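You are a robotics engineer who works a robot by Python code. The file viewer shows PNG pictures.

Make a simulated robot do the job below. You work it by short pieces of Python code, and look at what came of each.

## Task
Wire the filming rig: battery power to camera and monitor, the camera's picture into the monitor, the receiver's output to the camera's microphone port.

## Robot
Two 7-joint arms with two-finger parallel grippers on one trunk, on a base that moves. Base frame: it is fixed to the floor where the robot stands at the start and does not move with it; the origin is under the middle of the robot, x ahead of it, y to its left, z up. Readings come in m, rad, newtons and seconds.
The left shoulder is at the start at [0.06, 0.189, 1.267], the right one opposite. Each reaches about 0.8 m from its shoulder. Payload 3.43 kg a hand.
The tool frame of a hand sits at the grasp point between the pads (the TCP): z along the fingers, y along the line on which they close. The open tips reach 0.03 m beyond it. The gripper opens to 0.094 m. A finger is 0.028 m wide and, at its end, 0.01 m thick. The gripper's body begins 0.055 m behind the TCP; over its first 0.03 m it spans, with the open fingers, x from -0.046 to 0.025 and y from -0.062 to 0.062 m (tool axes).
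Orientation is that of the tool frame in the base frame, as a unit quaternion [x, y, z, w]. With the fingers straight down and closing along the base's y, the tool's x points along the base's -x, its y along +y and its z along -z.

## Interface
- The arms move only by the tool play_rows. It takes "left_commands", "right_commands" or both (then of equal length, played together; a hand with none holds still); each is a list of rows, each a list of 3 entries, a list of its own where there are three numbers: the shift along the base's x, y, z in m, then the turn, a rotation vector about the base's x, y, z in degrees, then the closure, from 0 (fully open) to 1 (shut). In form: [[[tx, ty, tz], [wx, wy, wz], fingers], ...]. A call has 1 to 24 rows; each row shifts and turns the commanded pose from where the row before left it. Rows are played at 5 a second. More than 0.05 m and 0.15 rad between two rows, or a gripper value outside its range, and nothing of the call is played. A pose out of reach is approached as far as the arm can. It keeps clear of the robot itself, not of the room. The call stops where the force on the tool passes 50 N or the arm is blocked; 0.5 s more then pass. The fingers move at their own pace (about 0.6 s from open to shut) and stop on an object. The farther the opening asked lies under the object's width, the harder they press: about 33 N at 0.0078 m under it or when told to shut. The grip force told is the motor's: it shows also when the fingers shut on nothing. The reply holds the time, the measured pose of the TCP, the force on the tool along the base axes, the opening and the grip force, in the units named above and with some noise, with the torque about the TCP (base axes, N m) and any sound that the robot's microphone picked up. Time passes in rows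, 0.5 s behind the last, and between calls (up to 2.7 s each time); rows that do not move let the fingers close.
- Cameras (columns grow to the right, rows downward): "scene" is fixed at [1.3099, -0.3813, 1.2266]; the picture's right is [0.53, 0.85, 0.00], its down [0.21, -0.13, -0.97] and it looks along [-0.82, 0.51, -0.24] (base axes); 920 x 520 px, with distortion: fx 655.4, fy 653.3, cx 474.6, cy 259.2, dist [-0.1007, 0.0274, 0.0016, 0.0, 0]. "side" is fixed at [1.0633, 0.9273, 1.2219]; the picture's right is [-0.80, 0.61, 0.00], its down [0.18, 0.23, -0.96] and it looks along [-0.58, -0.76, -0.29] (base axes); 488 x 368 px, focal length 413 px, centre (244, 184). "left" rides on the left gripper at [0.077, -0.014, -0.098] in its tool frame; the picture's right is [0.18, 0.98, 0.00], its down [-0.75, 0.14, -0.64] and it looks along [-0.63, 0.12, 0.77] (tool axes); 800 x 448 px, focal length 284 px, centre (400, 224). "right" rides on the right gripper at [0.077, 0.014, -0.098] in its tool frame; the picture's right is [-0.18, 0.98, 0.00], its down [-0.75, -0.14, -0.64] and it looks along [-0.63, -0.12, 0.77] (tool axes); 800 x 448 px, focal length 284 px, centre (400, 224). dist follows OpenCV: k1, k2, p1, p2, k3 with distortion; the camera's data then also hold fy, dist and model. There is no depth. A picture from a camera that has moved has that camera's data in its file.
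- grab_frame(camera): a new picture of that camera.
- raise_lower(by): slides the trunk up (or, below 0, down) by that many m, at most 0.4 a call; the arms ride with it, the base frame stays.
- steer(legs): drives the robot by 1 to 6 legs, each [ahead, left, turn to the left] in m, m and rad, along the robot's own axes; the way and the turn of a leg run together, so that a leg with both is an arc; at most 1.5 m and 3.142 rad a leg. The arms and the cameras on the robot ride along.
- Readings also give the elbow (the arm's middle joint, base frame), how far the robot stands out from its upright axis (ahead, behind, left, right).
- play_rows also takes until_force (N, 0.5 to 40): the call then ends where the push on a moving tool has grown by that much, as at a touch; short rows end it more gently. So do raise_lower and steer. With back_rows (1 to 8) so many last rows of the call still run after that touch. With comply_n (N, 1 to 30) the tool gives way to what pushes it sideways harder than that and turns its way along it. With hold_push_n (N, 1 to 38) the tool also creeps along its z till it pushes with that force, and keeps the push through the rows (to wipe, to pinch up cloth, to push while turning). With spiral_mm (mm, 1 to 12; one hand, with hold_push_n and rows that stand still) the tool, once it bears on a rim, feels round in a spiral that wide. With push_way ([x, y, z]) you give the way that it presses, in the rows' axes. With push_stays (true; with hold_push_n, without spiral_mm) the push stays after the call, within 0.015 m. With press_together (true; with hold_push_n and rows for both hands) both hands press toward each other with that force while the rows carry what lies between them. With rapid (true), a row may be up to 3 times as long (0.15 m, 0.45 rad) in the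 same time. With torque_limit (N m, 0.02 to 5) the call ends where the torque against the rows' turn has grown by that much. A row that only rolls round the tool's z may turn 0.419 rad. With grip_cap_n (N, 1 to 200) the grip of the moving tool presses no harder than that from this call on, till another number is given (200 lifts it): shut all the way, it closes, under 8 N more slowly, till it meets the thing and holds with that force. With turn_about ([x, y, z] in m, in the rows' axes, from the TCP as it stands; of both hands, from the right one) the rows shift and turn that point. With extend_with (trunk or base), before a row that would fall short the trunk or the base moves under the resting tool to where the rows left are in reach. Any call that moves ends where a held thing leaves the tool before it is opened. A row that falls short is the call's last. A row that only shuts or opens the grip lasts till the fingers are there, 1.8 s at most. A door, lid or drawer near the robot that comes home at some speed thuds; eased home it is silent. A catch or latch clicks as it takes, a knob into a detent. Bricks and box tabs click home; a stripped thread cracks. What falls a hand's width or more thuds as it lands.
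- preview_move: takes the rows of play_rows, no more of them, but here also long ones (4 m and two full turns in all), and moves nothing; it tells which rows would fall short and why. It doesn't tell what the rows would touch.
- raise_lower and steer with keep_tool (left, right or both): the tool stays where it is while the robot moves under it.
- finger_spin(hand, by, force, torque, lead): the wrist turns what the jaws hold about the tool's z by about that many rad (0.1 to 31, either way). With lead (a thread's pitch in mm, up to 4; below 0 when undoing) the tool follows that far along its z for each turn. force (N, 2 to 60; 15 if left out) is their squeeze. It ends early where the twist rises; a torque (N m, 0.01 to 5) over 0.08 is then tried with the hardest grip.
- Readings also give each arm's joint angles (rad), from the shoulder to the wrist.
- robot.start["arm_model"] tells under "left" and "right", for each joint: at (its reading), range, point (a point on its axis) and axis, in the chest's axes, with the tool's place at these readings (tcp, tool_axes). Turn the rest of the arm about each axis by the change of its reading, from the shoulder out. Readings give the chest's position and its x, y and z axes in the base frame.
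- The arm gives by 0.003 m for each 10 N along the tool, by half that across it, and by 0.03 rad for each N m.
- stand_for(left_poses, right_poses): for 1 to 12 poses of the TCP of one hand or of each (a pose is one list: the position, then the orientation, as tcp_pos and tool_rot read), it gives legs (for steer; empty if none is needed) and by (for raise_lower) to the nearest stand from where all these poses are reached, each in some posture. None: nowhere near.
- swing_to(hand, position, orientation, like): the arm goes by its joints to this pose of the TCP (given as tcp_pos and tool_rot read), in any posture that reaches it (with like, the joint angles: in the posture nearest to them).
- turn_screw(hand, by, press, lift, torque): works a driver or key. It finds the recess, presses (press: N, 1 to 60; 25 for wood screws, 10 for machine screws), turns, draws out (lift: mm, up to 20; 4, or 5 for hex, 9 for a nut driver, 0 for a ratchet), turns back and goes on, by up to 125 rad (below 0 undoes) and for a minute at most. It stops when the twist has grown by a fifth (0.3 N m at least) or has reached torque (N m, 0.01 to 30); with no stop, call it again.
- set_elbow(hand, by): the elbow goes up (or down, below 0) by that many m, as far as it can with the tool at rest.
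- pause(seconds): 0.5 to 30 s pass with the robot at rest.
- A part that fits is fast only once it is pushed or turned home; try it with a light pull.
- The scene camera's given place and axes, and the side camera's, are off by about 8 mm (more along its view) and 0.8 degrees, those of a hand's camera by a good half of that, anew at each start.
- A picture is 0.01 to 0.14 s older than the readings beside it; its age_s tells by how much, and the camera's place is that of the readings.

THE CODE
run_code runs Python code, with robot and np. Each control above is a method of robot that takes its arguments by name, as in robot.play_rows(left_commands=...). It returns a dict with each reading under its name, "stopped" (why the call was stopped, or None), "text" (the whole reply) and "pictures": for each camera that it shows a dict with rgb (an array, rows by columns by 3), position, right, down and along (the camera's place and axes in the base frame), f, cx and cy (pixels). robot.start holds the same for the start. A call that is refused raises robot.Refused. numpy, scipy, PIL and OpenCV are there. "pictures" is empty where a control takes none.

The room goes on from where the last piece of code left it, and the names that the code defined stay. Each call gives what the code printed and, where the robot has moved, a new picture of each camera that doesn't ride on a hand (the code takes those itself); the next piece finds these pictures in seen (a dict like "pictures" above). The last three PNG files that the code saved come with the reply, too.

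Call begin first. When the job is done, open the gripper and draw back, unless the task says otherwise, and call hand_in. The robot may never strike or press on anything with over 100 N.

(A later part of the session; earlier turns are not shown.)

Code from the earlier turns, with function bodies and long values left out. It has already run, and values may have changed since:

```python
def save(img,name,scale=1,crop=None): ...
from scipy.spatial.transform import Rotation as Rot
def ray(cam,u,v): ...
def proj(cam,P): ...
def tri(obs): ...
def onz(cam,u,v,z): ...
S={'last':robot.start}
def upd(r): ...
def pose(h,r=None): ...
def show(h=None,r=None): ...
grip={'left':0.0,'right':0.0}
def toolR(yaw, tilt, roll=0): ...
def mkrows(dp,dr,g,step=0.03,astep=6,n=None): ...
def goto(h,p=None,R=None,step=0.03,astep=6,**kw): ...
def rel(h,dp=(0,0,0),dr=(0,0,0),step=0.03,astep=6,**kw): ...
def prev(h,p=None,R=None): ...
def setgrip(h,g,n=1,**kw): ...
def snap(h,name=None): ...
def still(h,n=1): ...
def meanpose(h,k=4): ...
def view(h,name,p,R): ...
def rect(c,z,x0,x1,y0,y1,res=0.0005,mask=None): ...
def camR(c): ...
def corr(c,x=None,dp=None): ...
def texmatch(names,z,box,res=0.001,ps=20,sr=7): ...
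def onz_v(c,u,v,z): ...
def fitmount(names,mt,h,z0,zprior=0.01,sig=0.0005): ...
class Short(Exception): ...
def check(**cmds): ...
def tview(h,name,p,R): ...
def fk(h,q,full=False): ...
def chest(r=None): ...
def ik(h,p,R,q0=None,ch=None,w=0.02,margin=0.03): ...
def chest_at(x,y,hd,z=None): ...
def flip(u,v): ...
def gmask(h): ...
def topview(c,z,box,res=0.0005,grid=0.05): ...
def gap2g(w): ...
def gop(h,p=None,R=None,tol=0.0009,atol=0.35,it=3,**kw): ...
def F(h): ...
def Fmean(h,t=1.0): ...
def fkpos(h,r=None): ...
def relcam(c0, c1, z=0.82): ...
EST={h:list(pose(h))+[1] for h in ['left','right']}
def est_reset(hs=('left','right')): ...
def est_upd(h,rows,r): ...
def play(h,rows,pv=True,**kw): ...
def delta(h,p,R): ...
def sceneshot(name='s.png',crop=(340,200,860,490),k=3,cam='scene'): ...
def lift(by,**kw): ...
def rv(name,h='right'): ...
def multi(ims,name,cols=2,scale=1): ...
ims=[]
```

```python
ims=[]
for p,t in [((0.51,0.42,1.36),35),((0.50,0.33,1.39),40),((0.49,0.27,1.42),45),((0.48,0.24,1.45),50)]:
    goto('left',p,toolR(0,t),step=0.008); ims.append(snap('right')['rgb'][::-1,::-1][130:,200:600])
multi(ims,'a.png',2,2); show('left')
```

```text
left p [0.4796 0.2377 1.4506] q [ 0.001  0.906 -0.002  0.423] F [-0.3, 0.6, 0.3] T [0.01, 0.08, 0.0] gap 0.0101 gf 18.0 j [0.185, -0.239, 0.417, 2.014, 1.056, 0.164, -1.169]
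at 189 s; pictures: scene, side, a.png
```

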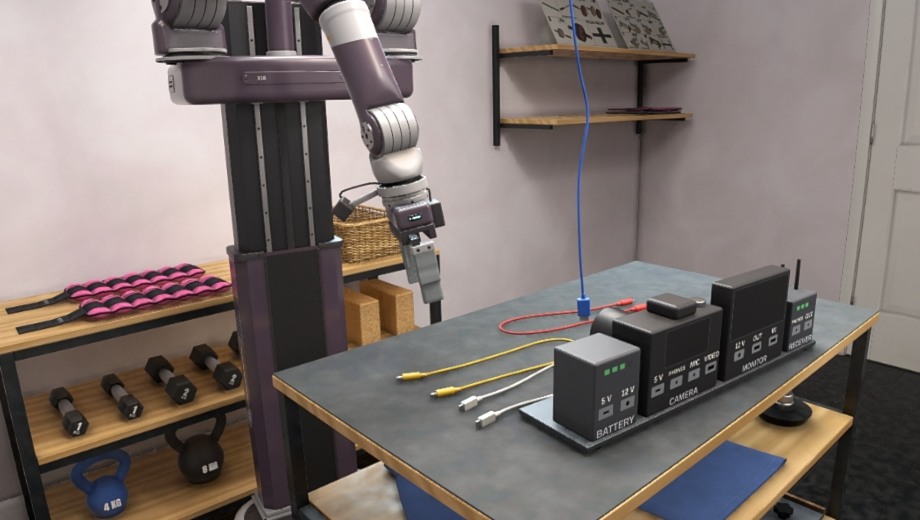

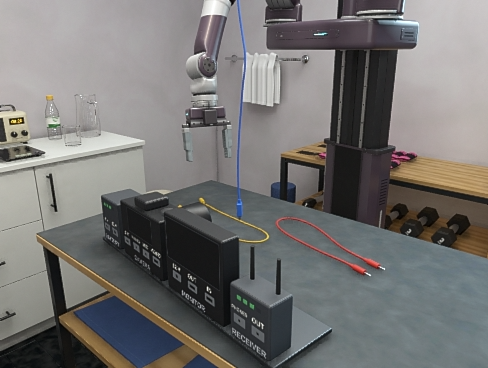

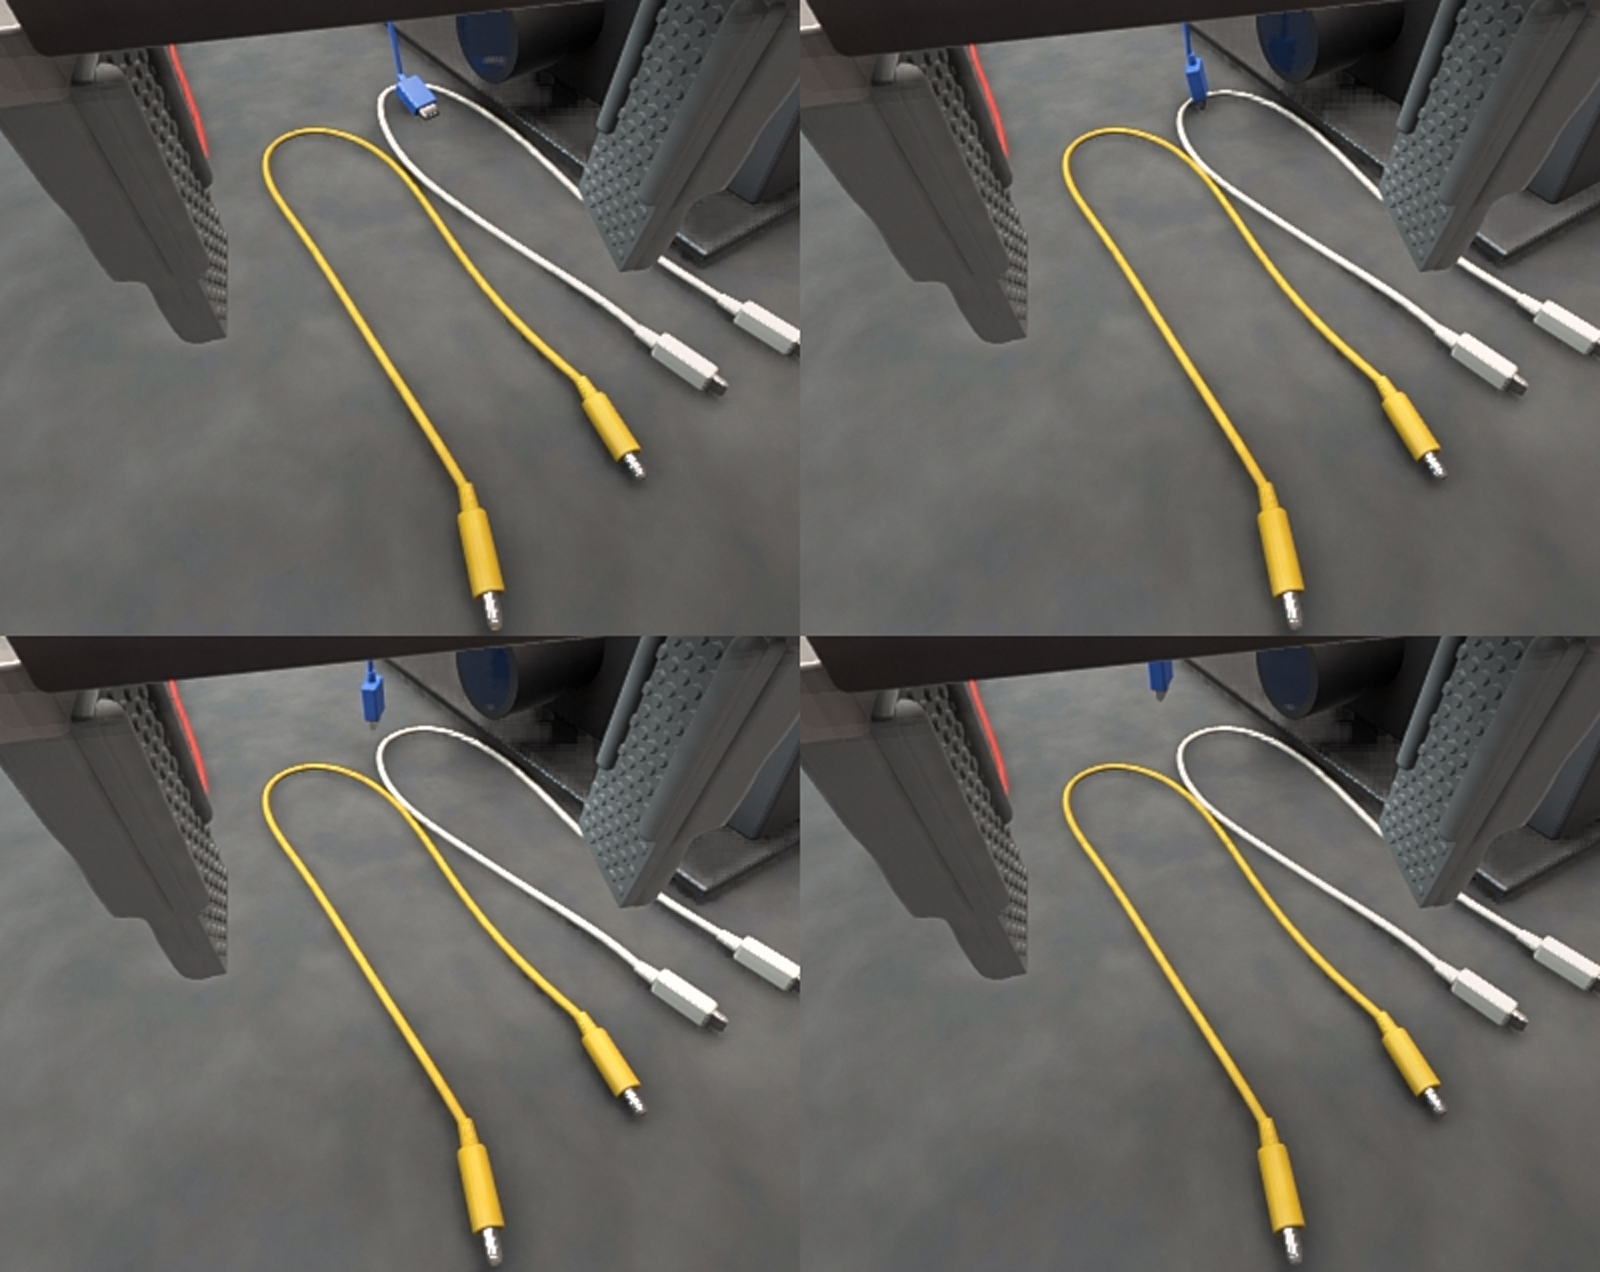

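```python
goto('right',[0.40,-0.22,1.15],toolR(0,0))
prev('left',[0.43,0.22,1.44],toolR(-90,0,50))
prev('left',[0.44,0.28,1.44],toolR(-90,0,50))
goto('left',[0.46,0.24,1.44],toolR(-90,0,50),step=0.005,astep=3); show('left')
upd(robot.pause(seconds=2))
a=sceneshot(crop=(340,60,860,490))
```

```text
every row is in reach
left hand would fall short: row 12 (row 12: joint 2, 7 at its end (1 is at the shoulder); short by 0.003 m and 0.07 rad; another posture of the arm reaches the last pose; with extend_with the robot looks for a place from which the rows are in reach)
left p [0.4583 0.237  1.4422] q [0.642 0.642 0.296 0.297] F [0.1, -0.9, -1.3] T [0.01, 0.01, 0.0] gap 0.0101 gf 18.4 j [0.202, -0.312, 0.48, 2.072, 1.286, 0.161, -2.985]
at 204 s; pictures: scene, side, s.png
```

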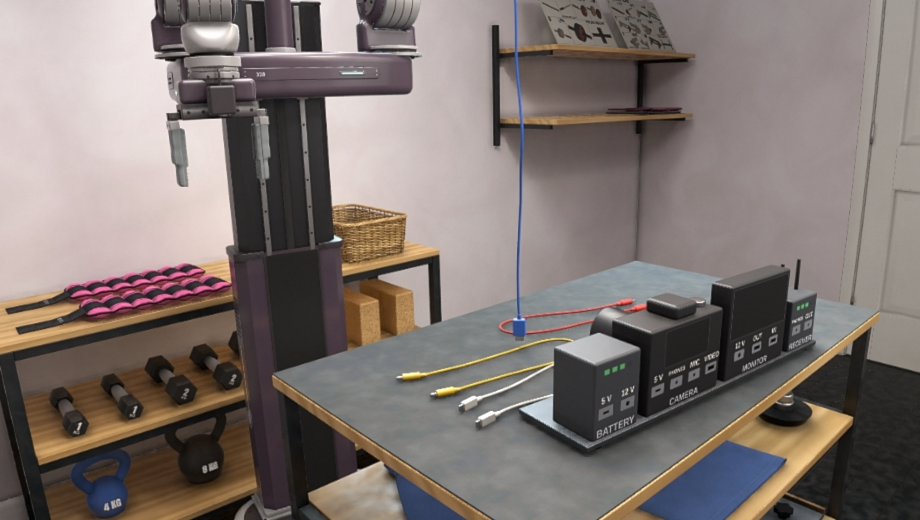

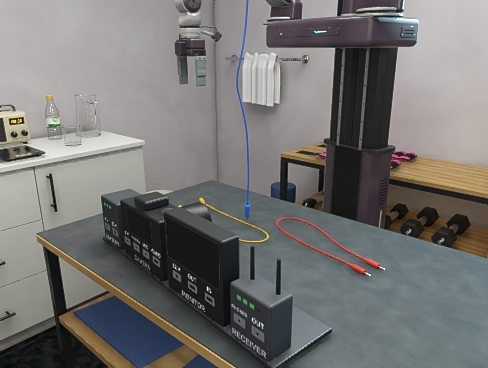

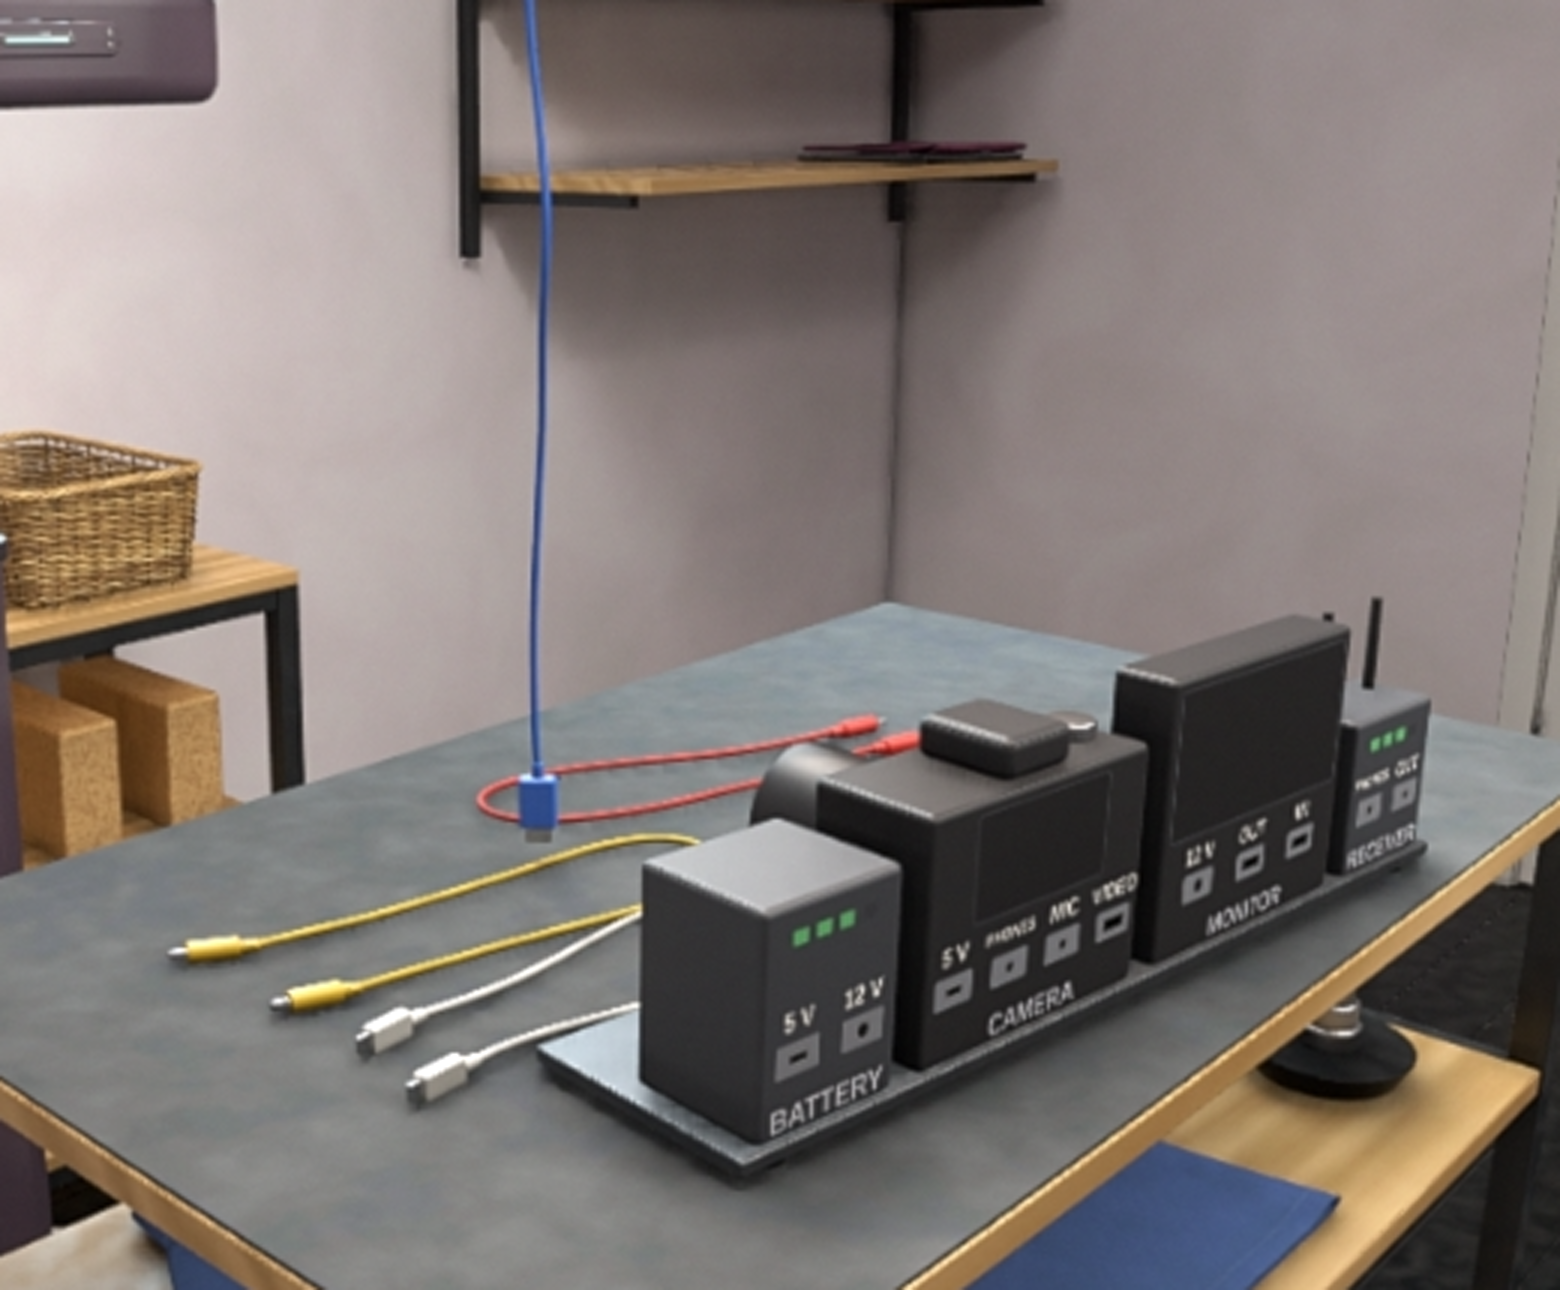

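```python
def pathrows(h,wps,step=0.01,astep=4):
    p0,R0_=EST[h][:2]; rows=[]
    for p,R in wps:
        p=p0 if p is None else np.array(p,float); R=R0_ if R is None else R
        rows+=mkrows(p-p0,(R*R0_.inv()).as_rotvec(degrees=True),grip[h],step,astep); p0,R0_=p,R
    return rows
def prevpath(h,wps,n=4):
    p0,R0_=EST[h][:2]; rows=[]
    for p,R in wps:
        p=p0 if p is None else np.array(p,float); R=R0_ if R is None else R
        rows+=mkrows(p-p0,(R*R0_.inv()).as_rotvec(degrees=True),grip[h],n=n); p0,R0_=p,R
    t=robot.preview_move(**{h+'_commands':rows})['text']; print(t); return t
s1=robot.grab_frame(camera='scene')['pictures']['scene']; s2=robot.grab_frame(camera='side')['pictures']['side']
print(tri([(s1,519,340),(s2,248,219)]))
W=[((0.41,0.16,1.435),toolR(-75,0,45)),((0.41,0.20,1.37),toolR(-75,0,40)),((0.41,0.35,1.20),toolR(-80,0,25)),((0.40,0.52,1.02),toolR(-85,0,20)),((0.39,0.62,0.92),toolR(-90,0,30))]
_=prevpath('left',W)
```

```text
(array([0.5008, 0.2024, 0.8481]), [0.0047, 0.0047])
left hand would fall short: row 3, 4 (row 3: joint 4, 7 at its end (1 is at the shoulder); short by 0.011 m and 0.035 rad; another posture of the arm reaches the last pose; with extend_with the robot looks for a place from which the rows are in reach)
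at 204 s; pictures: scene, side
```

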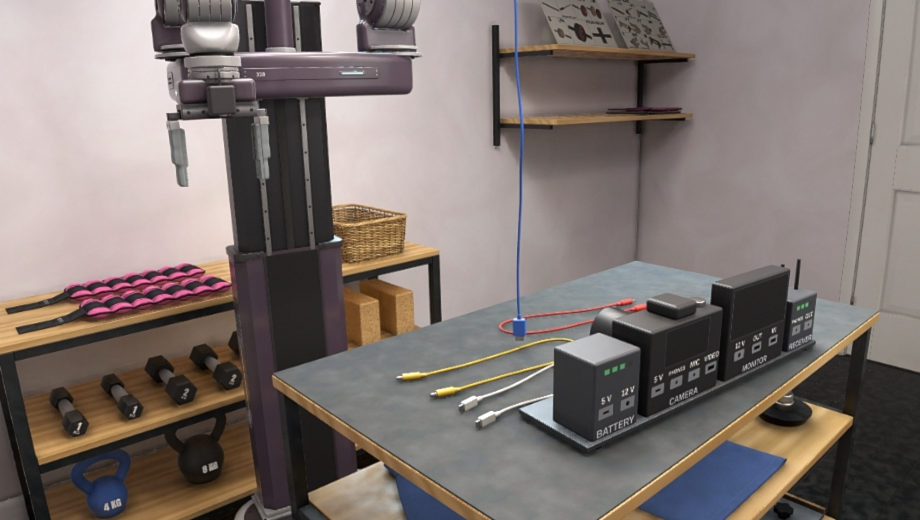

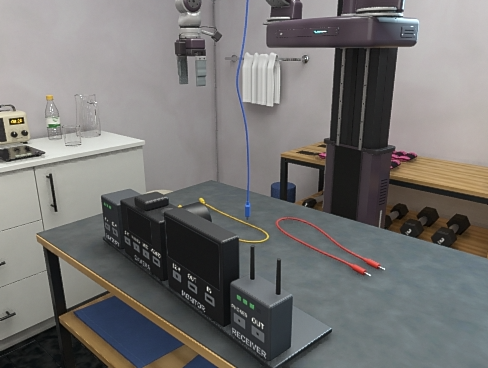

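```python
def base(): return np.array(S['last']['robot x, y, heading'],float)
def drive(legs,**kw):
    r=upd(robot.steer(legs=[list(map(float,l_)) for l_ in legs],**kw)); est_reset(); print('base',base(),'stands',r['stands out']); return r
def drive_to(x,y,hd=None,**kw):
    b=base(); d=Rot.from_euler('z',-b[2]).apply([x-b[0],y-b[1],0]); legs=[]
    if np.linalg.norm(d)>0.002: legs.append([d[0],d[1],0])
    if hd is not None:
        dh=(np.radians(hd)-b[2]+np.pi)%(2*np.pi)-np.pi
        if abs(dh)>0.004: legs.append([0,0,dh])
    return drive(legs,**kw) if legs else None
def uv(u,v): 
    a=np.radians(11); return u*np.cos(a)-v*np.sin(a),u*np.sin(a)+v*np.cos(a)
def touv(p):
    a=np.radians(11); return p[0]*np.cos(a)+p[1]*np.sin(a),-p[0]*np.sin(a)+p[1]*np.cos(a)
goto('left',None,toolR(-75,0,50),astep=3)
drive_to(-0.035,-0.16,11); upd(robot.pause(seconds=3)); show()
a=sceneshot(crop=(340,200,860,490))
```

```text
base [-0.0373 -0.1595  0.186 ] stands [0.495, 0.262, 0.317, 0.281]
left p [0.3713 0.1598 1.4422] q [0.485 0.766 0.357 0.225] F [1.0, 0.4, -0.1] T [0.02, 0.03, -0.05] gap 0.0101 gf 18.4 j [0.042, -0.134, 0.178, 2.257, 1.45, -0.166, -2.882]
right p [ 0.3979 -0.2994  1.1503] q [-0.093  0.996  0.    -0.001] F [-1.1, -1.1, 0.5] T [-0.05, 0.02, -0.01] gap 0.0939 gf 0.1 j [0.089, 0.597, 0.358, 1.932, 0.002, 0.258, -0.093]
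at 212 s; pictures: scene, side, s.png
```

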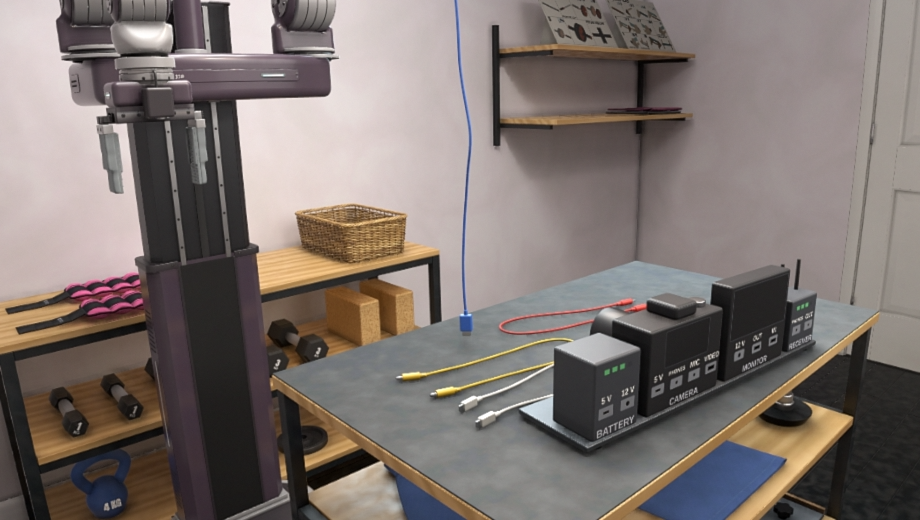

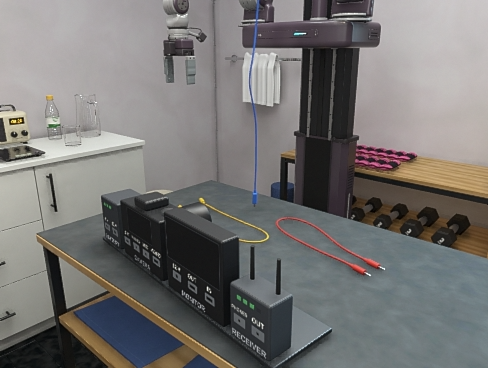

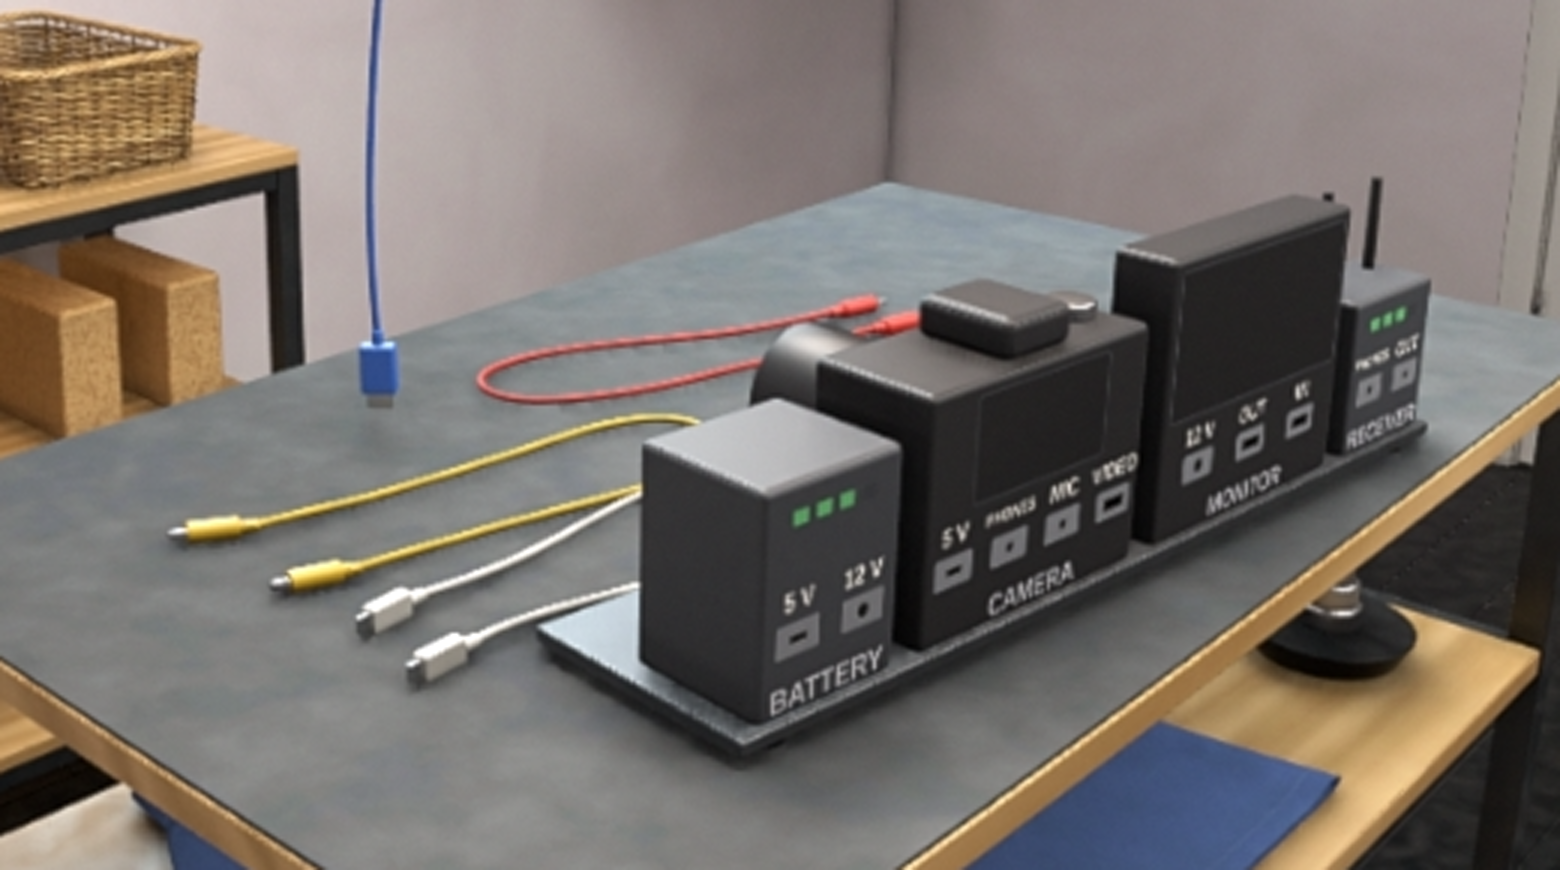

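```python
W=[((0.375,0.17,1.405),toolR(-62,0,42)),((0.38,0.24,1.35),toolR(-65,0,33)),((0.385,0.35,1.22),toolR(-70,0,20))]
t=prevpath('left',W)
if 'every' in t:
    play('left',pathrows('left',W,0.008)); show('left')
a=sceneshot(crop=(340,60,860,490))
```

```text
left hand would fall short: row 3, 4, 6, 7, 8 (row 3: joint 7 at its end (1 is at the shoulder); short by 0.003 m and 0.017 rad; another posture of the arm reaches the last pose; with extend_with the robot looks for a place from which the rows are in reach)
at 213 s; pictures: scene, side, s.png
```

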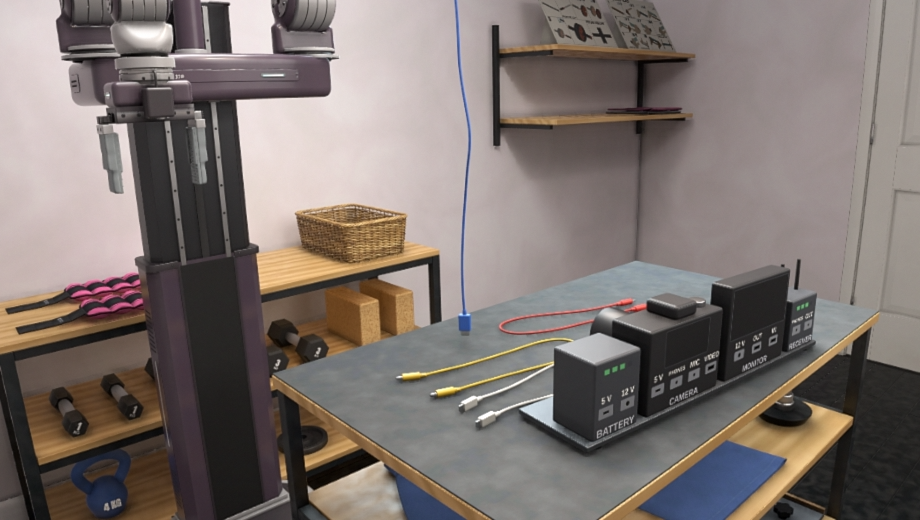

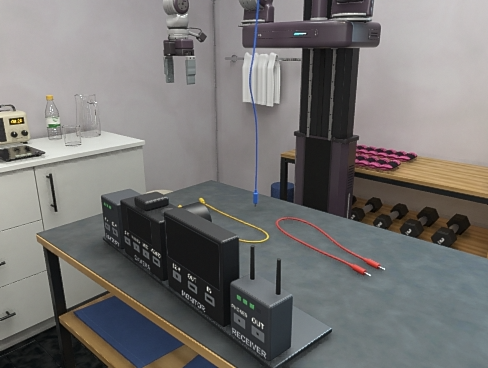

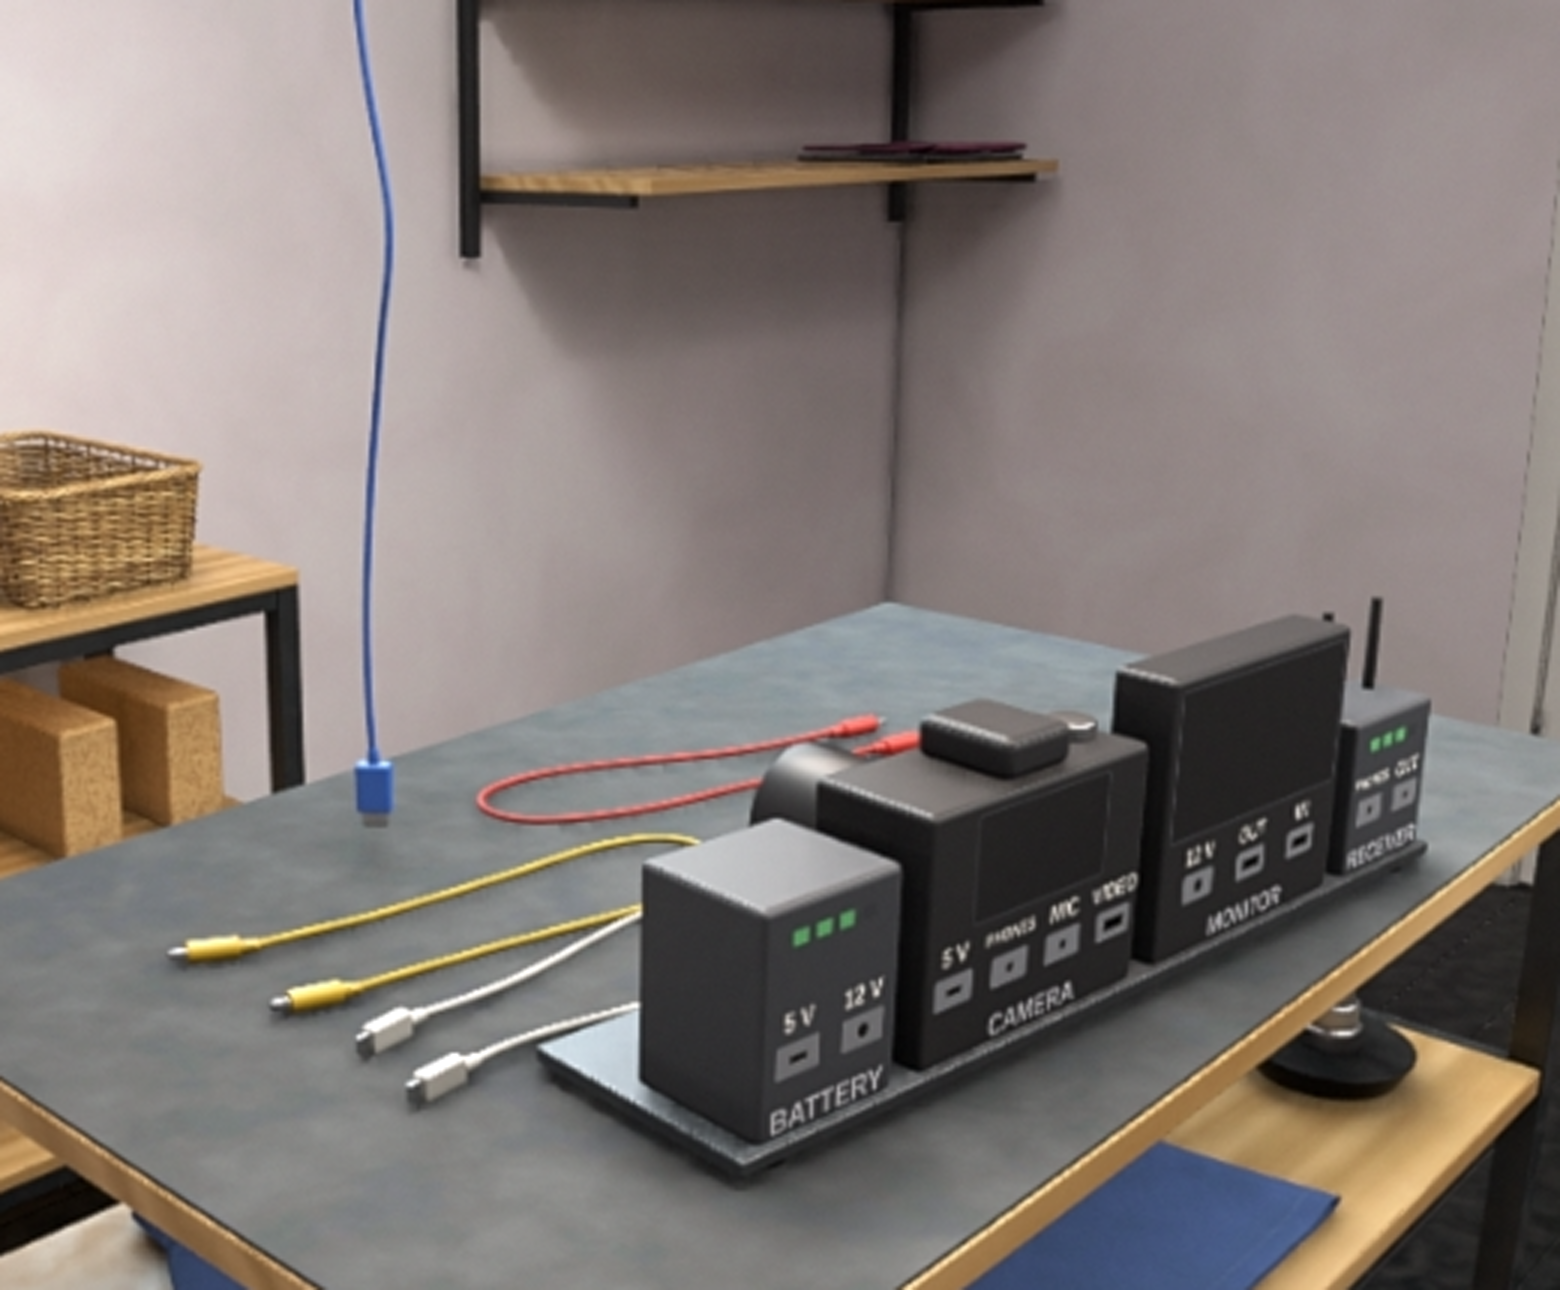

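```python
for R in [toolR(-50,0,28),toolR(-45,0,22),toolR(-40,0,25)]:
    t=prevpath('left',[((0.385,0.17,1.445),R),((0.385,0.24,1.44),R),((0.385,0.32,1.40),R)])
    if 'every' in t: break
if 'every' in t:
    goto('left',(0.385,0.17,1.445),R,step=0.005,astep=3); show('left')
    lift(-0.04)
    for i in range(4):
        rel('left',[0,0.035,0],step=0.01); lift(-0.035)
    show()
a=sceneshot(crop=(340,60,860,490))
```

```text
left hand would fall short: row 1, 2, 3, 4 (row 1: joint 7 at its end (1 is at the shoulder); short by 0.003 m and 0.087 rad; another posture of the arm reaches the last pose; with extend_with the robot looks for a place from which the rows are in reach)
left hand would fall short: row 1, 2, 3, 4 (row 1: joint 7 at its end (1 is at the shoulder); short by 0.004 m and 0.122 rad; another posture of the arm reaches the last pose; with extend_with the robot looks for a place from which the rows are in reach)
left hand would fall short: row 1, 2, 3, 4, 5, 6, 7, 8, 9, 10, 11, 12 (row 1: joint 7 at its end (1 is at the shoulder); short by 0.003 m and 0.105 rad; another posture of the arm reaches the last pose; with extend_with the robot looks for a place from which the rows are in reach)
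at 213 s; pictures: scene, side, s.png
```

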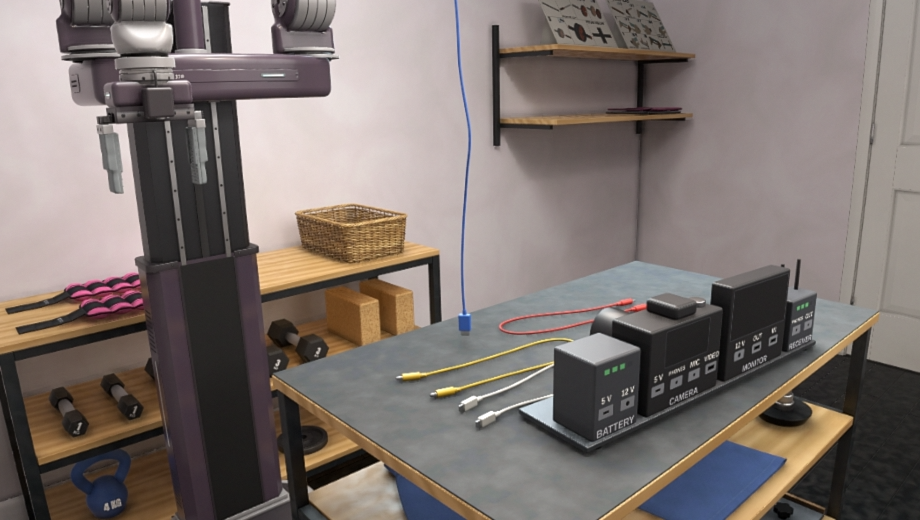

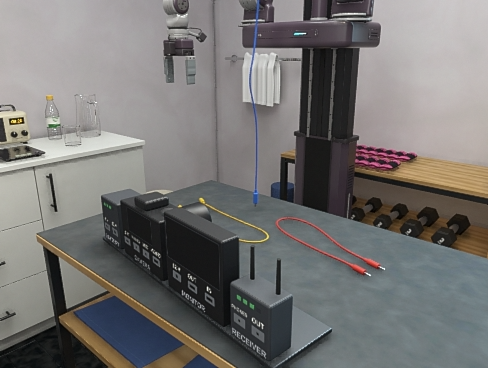

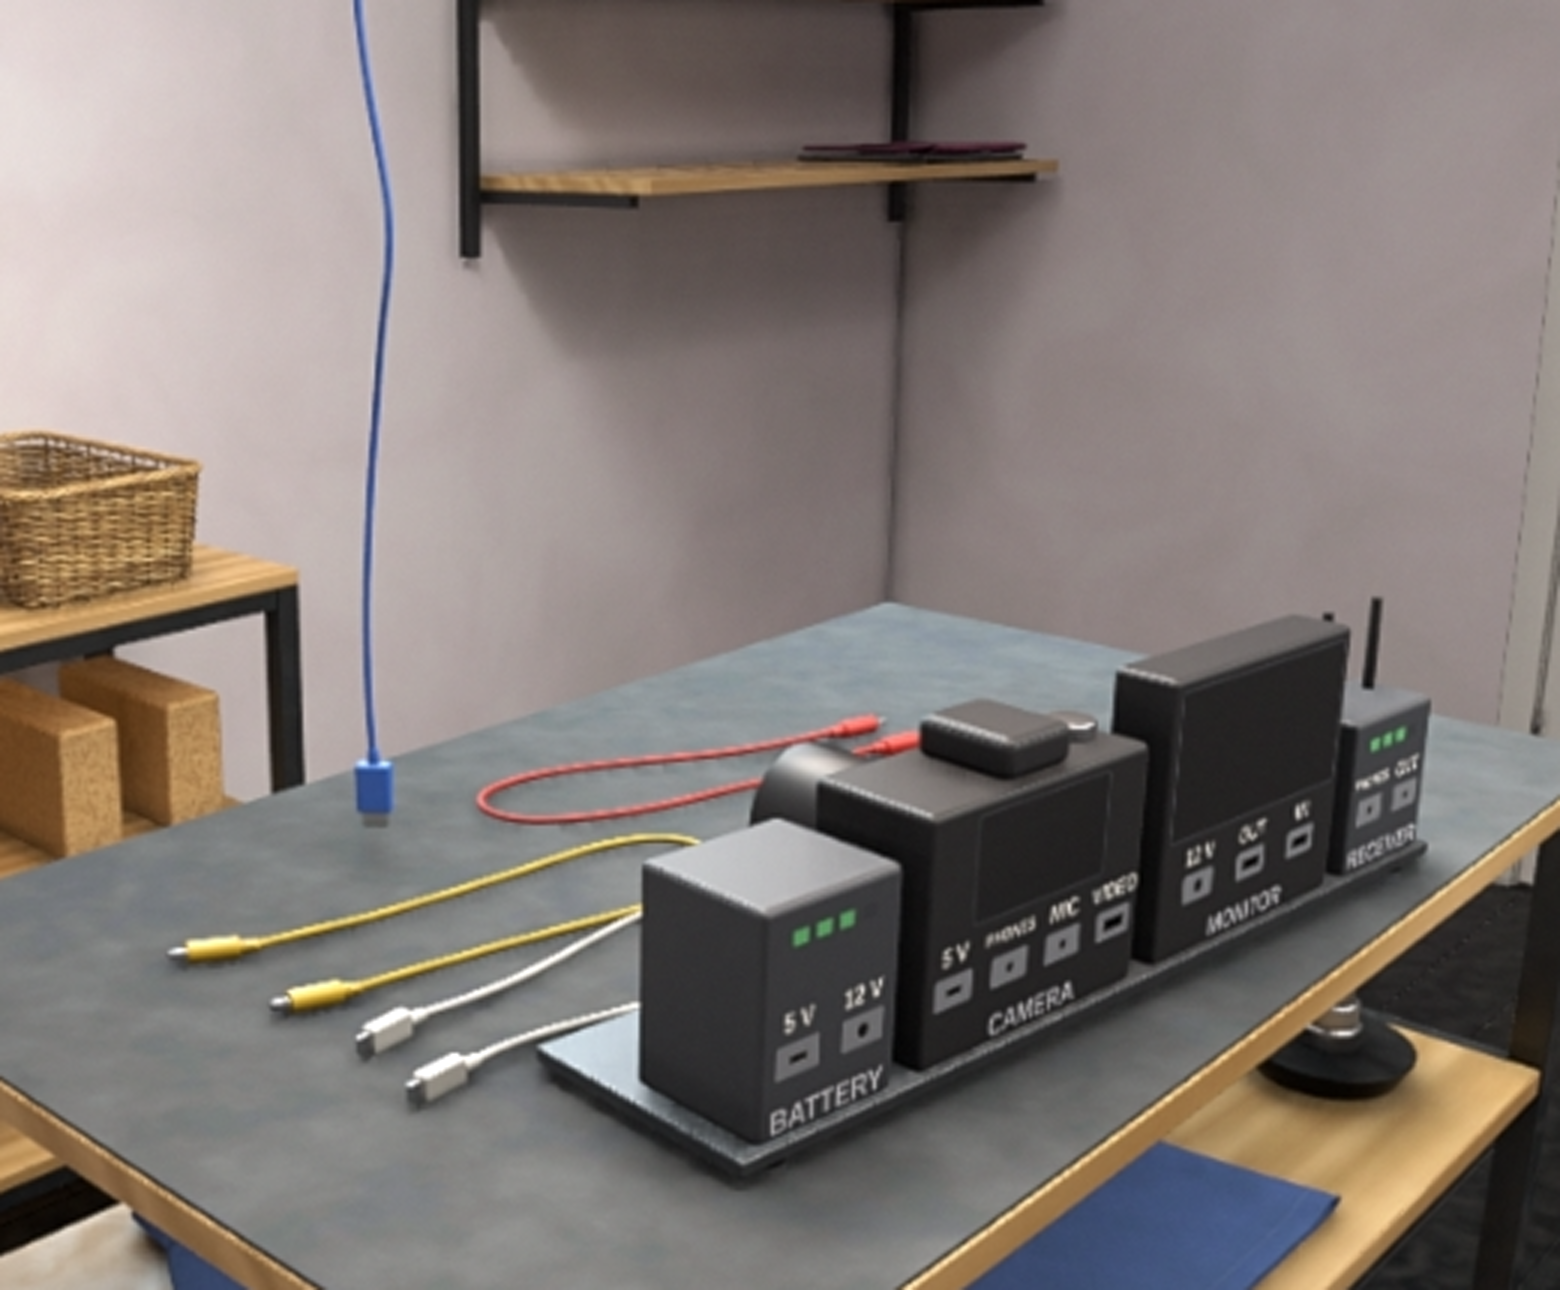

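```python
def swing(h,p,R,like=None):
    kw={} if like is None else {'like':list(map(float,like))}
    r=upd(robot.swing_to(hand=h,position=list(map(float,p)),orientation=list(map(float,R.as_quat())),**kw)); est_reset(); return r
R=toolR(-64,0,32); p=np.array([0.375,0.16,1.455])
q,e1,e2=ik('left',p,R,q0=[0.04,-0.13,0.18,2.2,0,0.3,-1.4]); print(q,e1,e2)
q0=np.array(S['last']['left_joint angles']); cp,cR=chest()
for s in np.linspace(0,1,5): print(cp+cR@fk('left',q0+s*(q-q0))[0])
swing('left',p,R,q); upd(robot.pause(seconds=3)); show('left')
```

```text
[ 0.0682 -0.0242  0.1101  1.9888 -0.2124  0.5268 -1.2151] 8.879016445078768e-08 4.821181598553074e-06
[0.3695 0.1601 1.443 ]
[0.397  0.1334 1.4594]
[0.4021 0.1169 1.4601]
[0.3917 0.1243 1.4538]
[0.375 0.16  1.455]
Traceback (most recent call last):
  File "code33", line 9, in <module>
    swing('left',p,R,q); upd(robot.pause(seconds=3)); show('left')
    ~~~~~^^^^^^^^^^^^^^
  File "code33", line 4, in swing
    r=upd(robot.swing_to(hand=h,position=list(map(float,p)),orientation=list(map(float,R.as_quat())),**kw)); est_reset(); return r
          ~~~~~~~~~~~~~~^^^^^^^^^^^^^^^^^^^^^^^^^^^^^^^^^^^^^^^^^^^^^^^^^^^^^^^^^^^^^^^^^^^^^^^^^^^^^^^^^^
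Refused: it found no way there; nothing moved
at 213 s; pictures: scene, side
```

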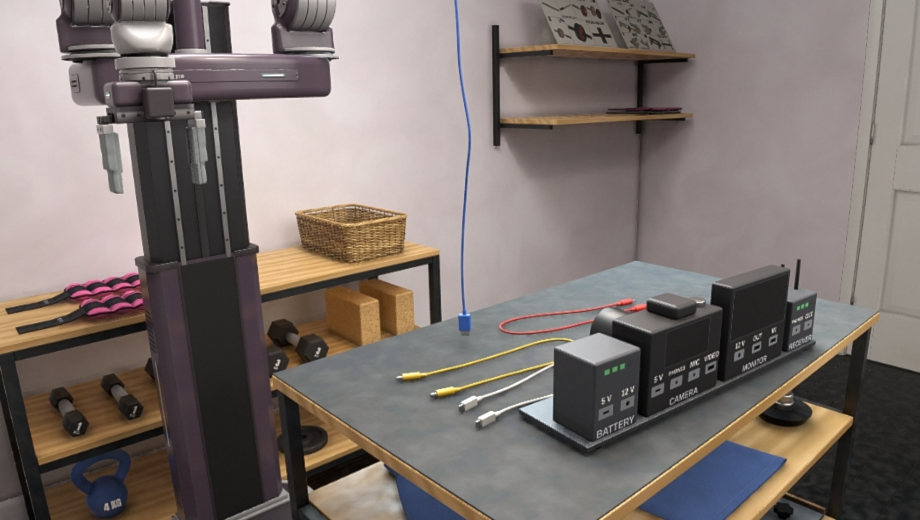

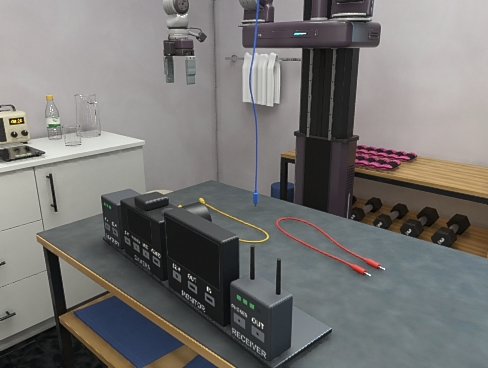

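```python
def jrows(h,qs,dq=0.05):
    q0=np.array(S['last'][h+'_joint angles']); cp,cR=chest(); rows=[]
    P0_,R0_=fk(h,q0)
    for q in qs:
        q=np.array(q,float); n=int(np.ceil(np.abs(q-q0).max()/dq))
        for s in np.arange(1,n+1)/n:
            P,R=fk(h,q0+s*(q-q0))
            rows.append([list(map(float,cR@(P-P0_))),list(map(float,cR@Rot.from_matrix(R@R0_.T).as_rotvec(degrees=True))),grip[h]]); P0_,R0_=P,R
        q0=q
    return rows
qs=[[0.12,-0.134,0.178,2.2,1.45,0.2,-2.7],[0.07,-0.05,0.13,2.05,0.0,0.45,-1.35]]
for q_ in qs: print(cp+cR@fk('left',q_)[0])
rows=jrows('left',qs[:1],0.04); print(len(rows),robot.preview_move(left_commands=rows)['text'])
play('left',rows); show('left')
```

```text
[0.3897 0.1215 1.4588]
[0.3722 0.1376 1.4415]
10 every row is in reach
left p [0.3914 0.1206 1.4562] q [0.449 0.785 0.23  0.36 ] F [-0.2, 0.8, -1.4] T [-0.01, 0.03, 0.0] gap 0.0101 gf 18.7 j [0.115, -0.098, 0.113, 2.236, 1.471, 0.194, -2.717]
at 215 s; pictures: scene, side
```

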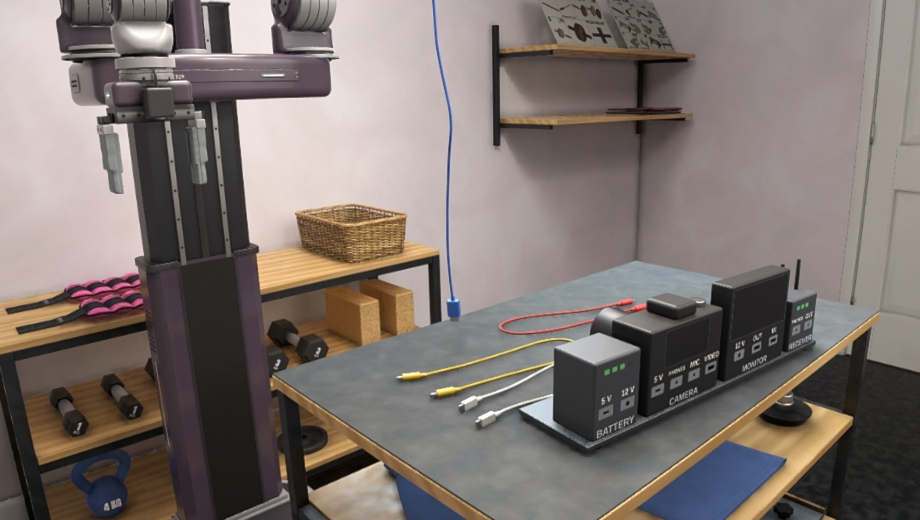

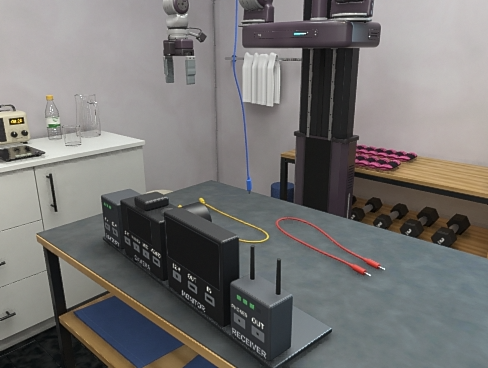

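```python
play('left',jrows('left',[[0.09,-0.07,0.13,2.05,0.0,0.45,-1.35]],0.06)); show('left')
R=toolR(-64,0,30)
goto('left',(0.385,0.15,1.45),R,step=0.005,astep=3); upd(robot.pause(seconds=3))
goto('right',[0.36,-0.33,1.28],toolR(11,10))
lift(-0.04)
for i in range(4):
    rel('left',[0,0.035,0],step=0.01); lift(-0.035)
show()
a=sceneshot(crop=(340,60,860,490))
```

```text
left p [0.3695 0.1471 1.4479] q [0.492 0.822 0.207 0.197] F [-0.4, 0.1, -1.2] T [-0.01, 0.03, -0.01] gap 0.0101 gf 18.0 j [0.098, 0.077, -0.154, 2.203, 0.023, 0.433, -1.379]
left p [0.3843 0.2912 1.2708] q [0.51  0.82  0.221 0.138] F [-0.6, 0.2, -0.4] T [-0.03, 0.01, 0.01] gap 0.0101 gf 17.6 j [0.417, 0.314, -0.168, 1.857, 0.126, 0.616, -1.799]
right p [ 0.3597 -0.3305  1.101 ] q [-0.095  0.992  0.008  0.086] F [0.0, 0.5, 0.5] T [-0.06, 0.0, 0.01] gap 0.0939 gf 0.2 j [0.199, 0.089, 0.276, 2.262, 0.106, 0.347, -0.304]
at 240 s; pictures: scene, side, s.png
```

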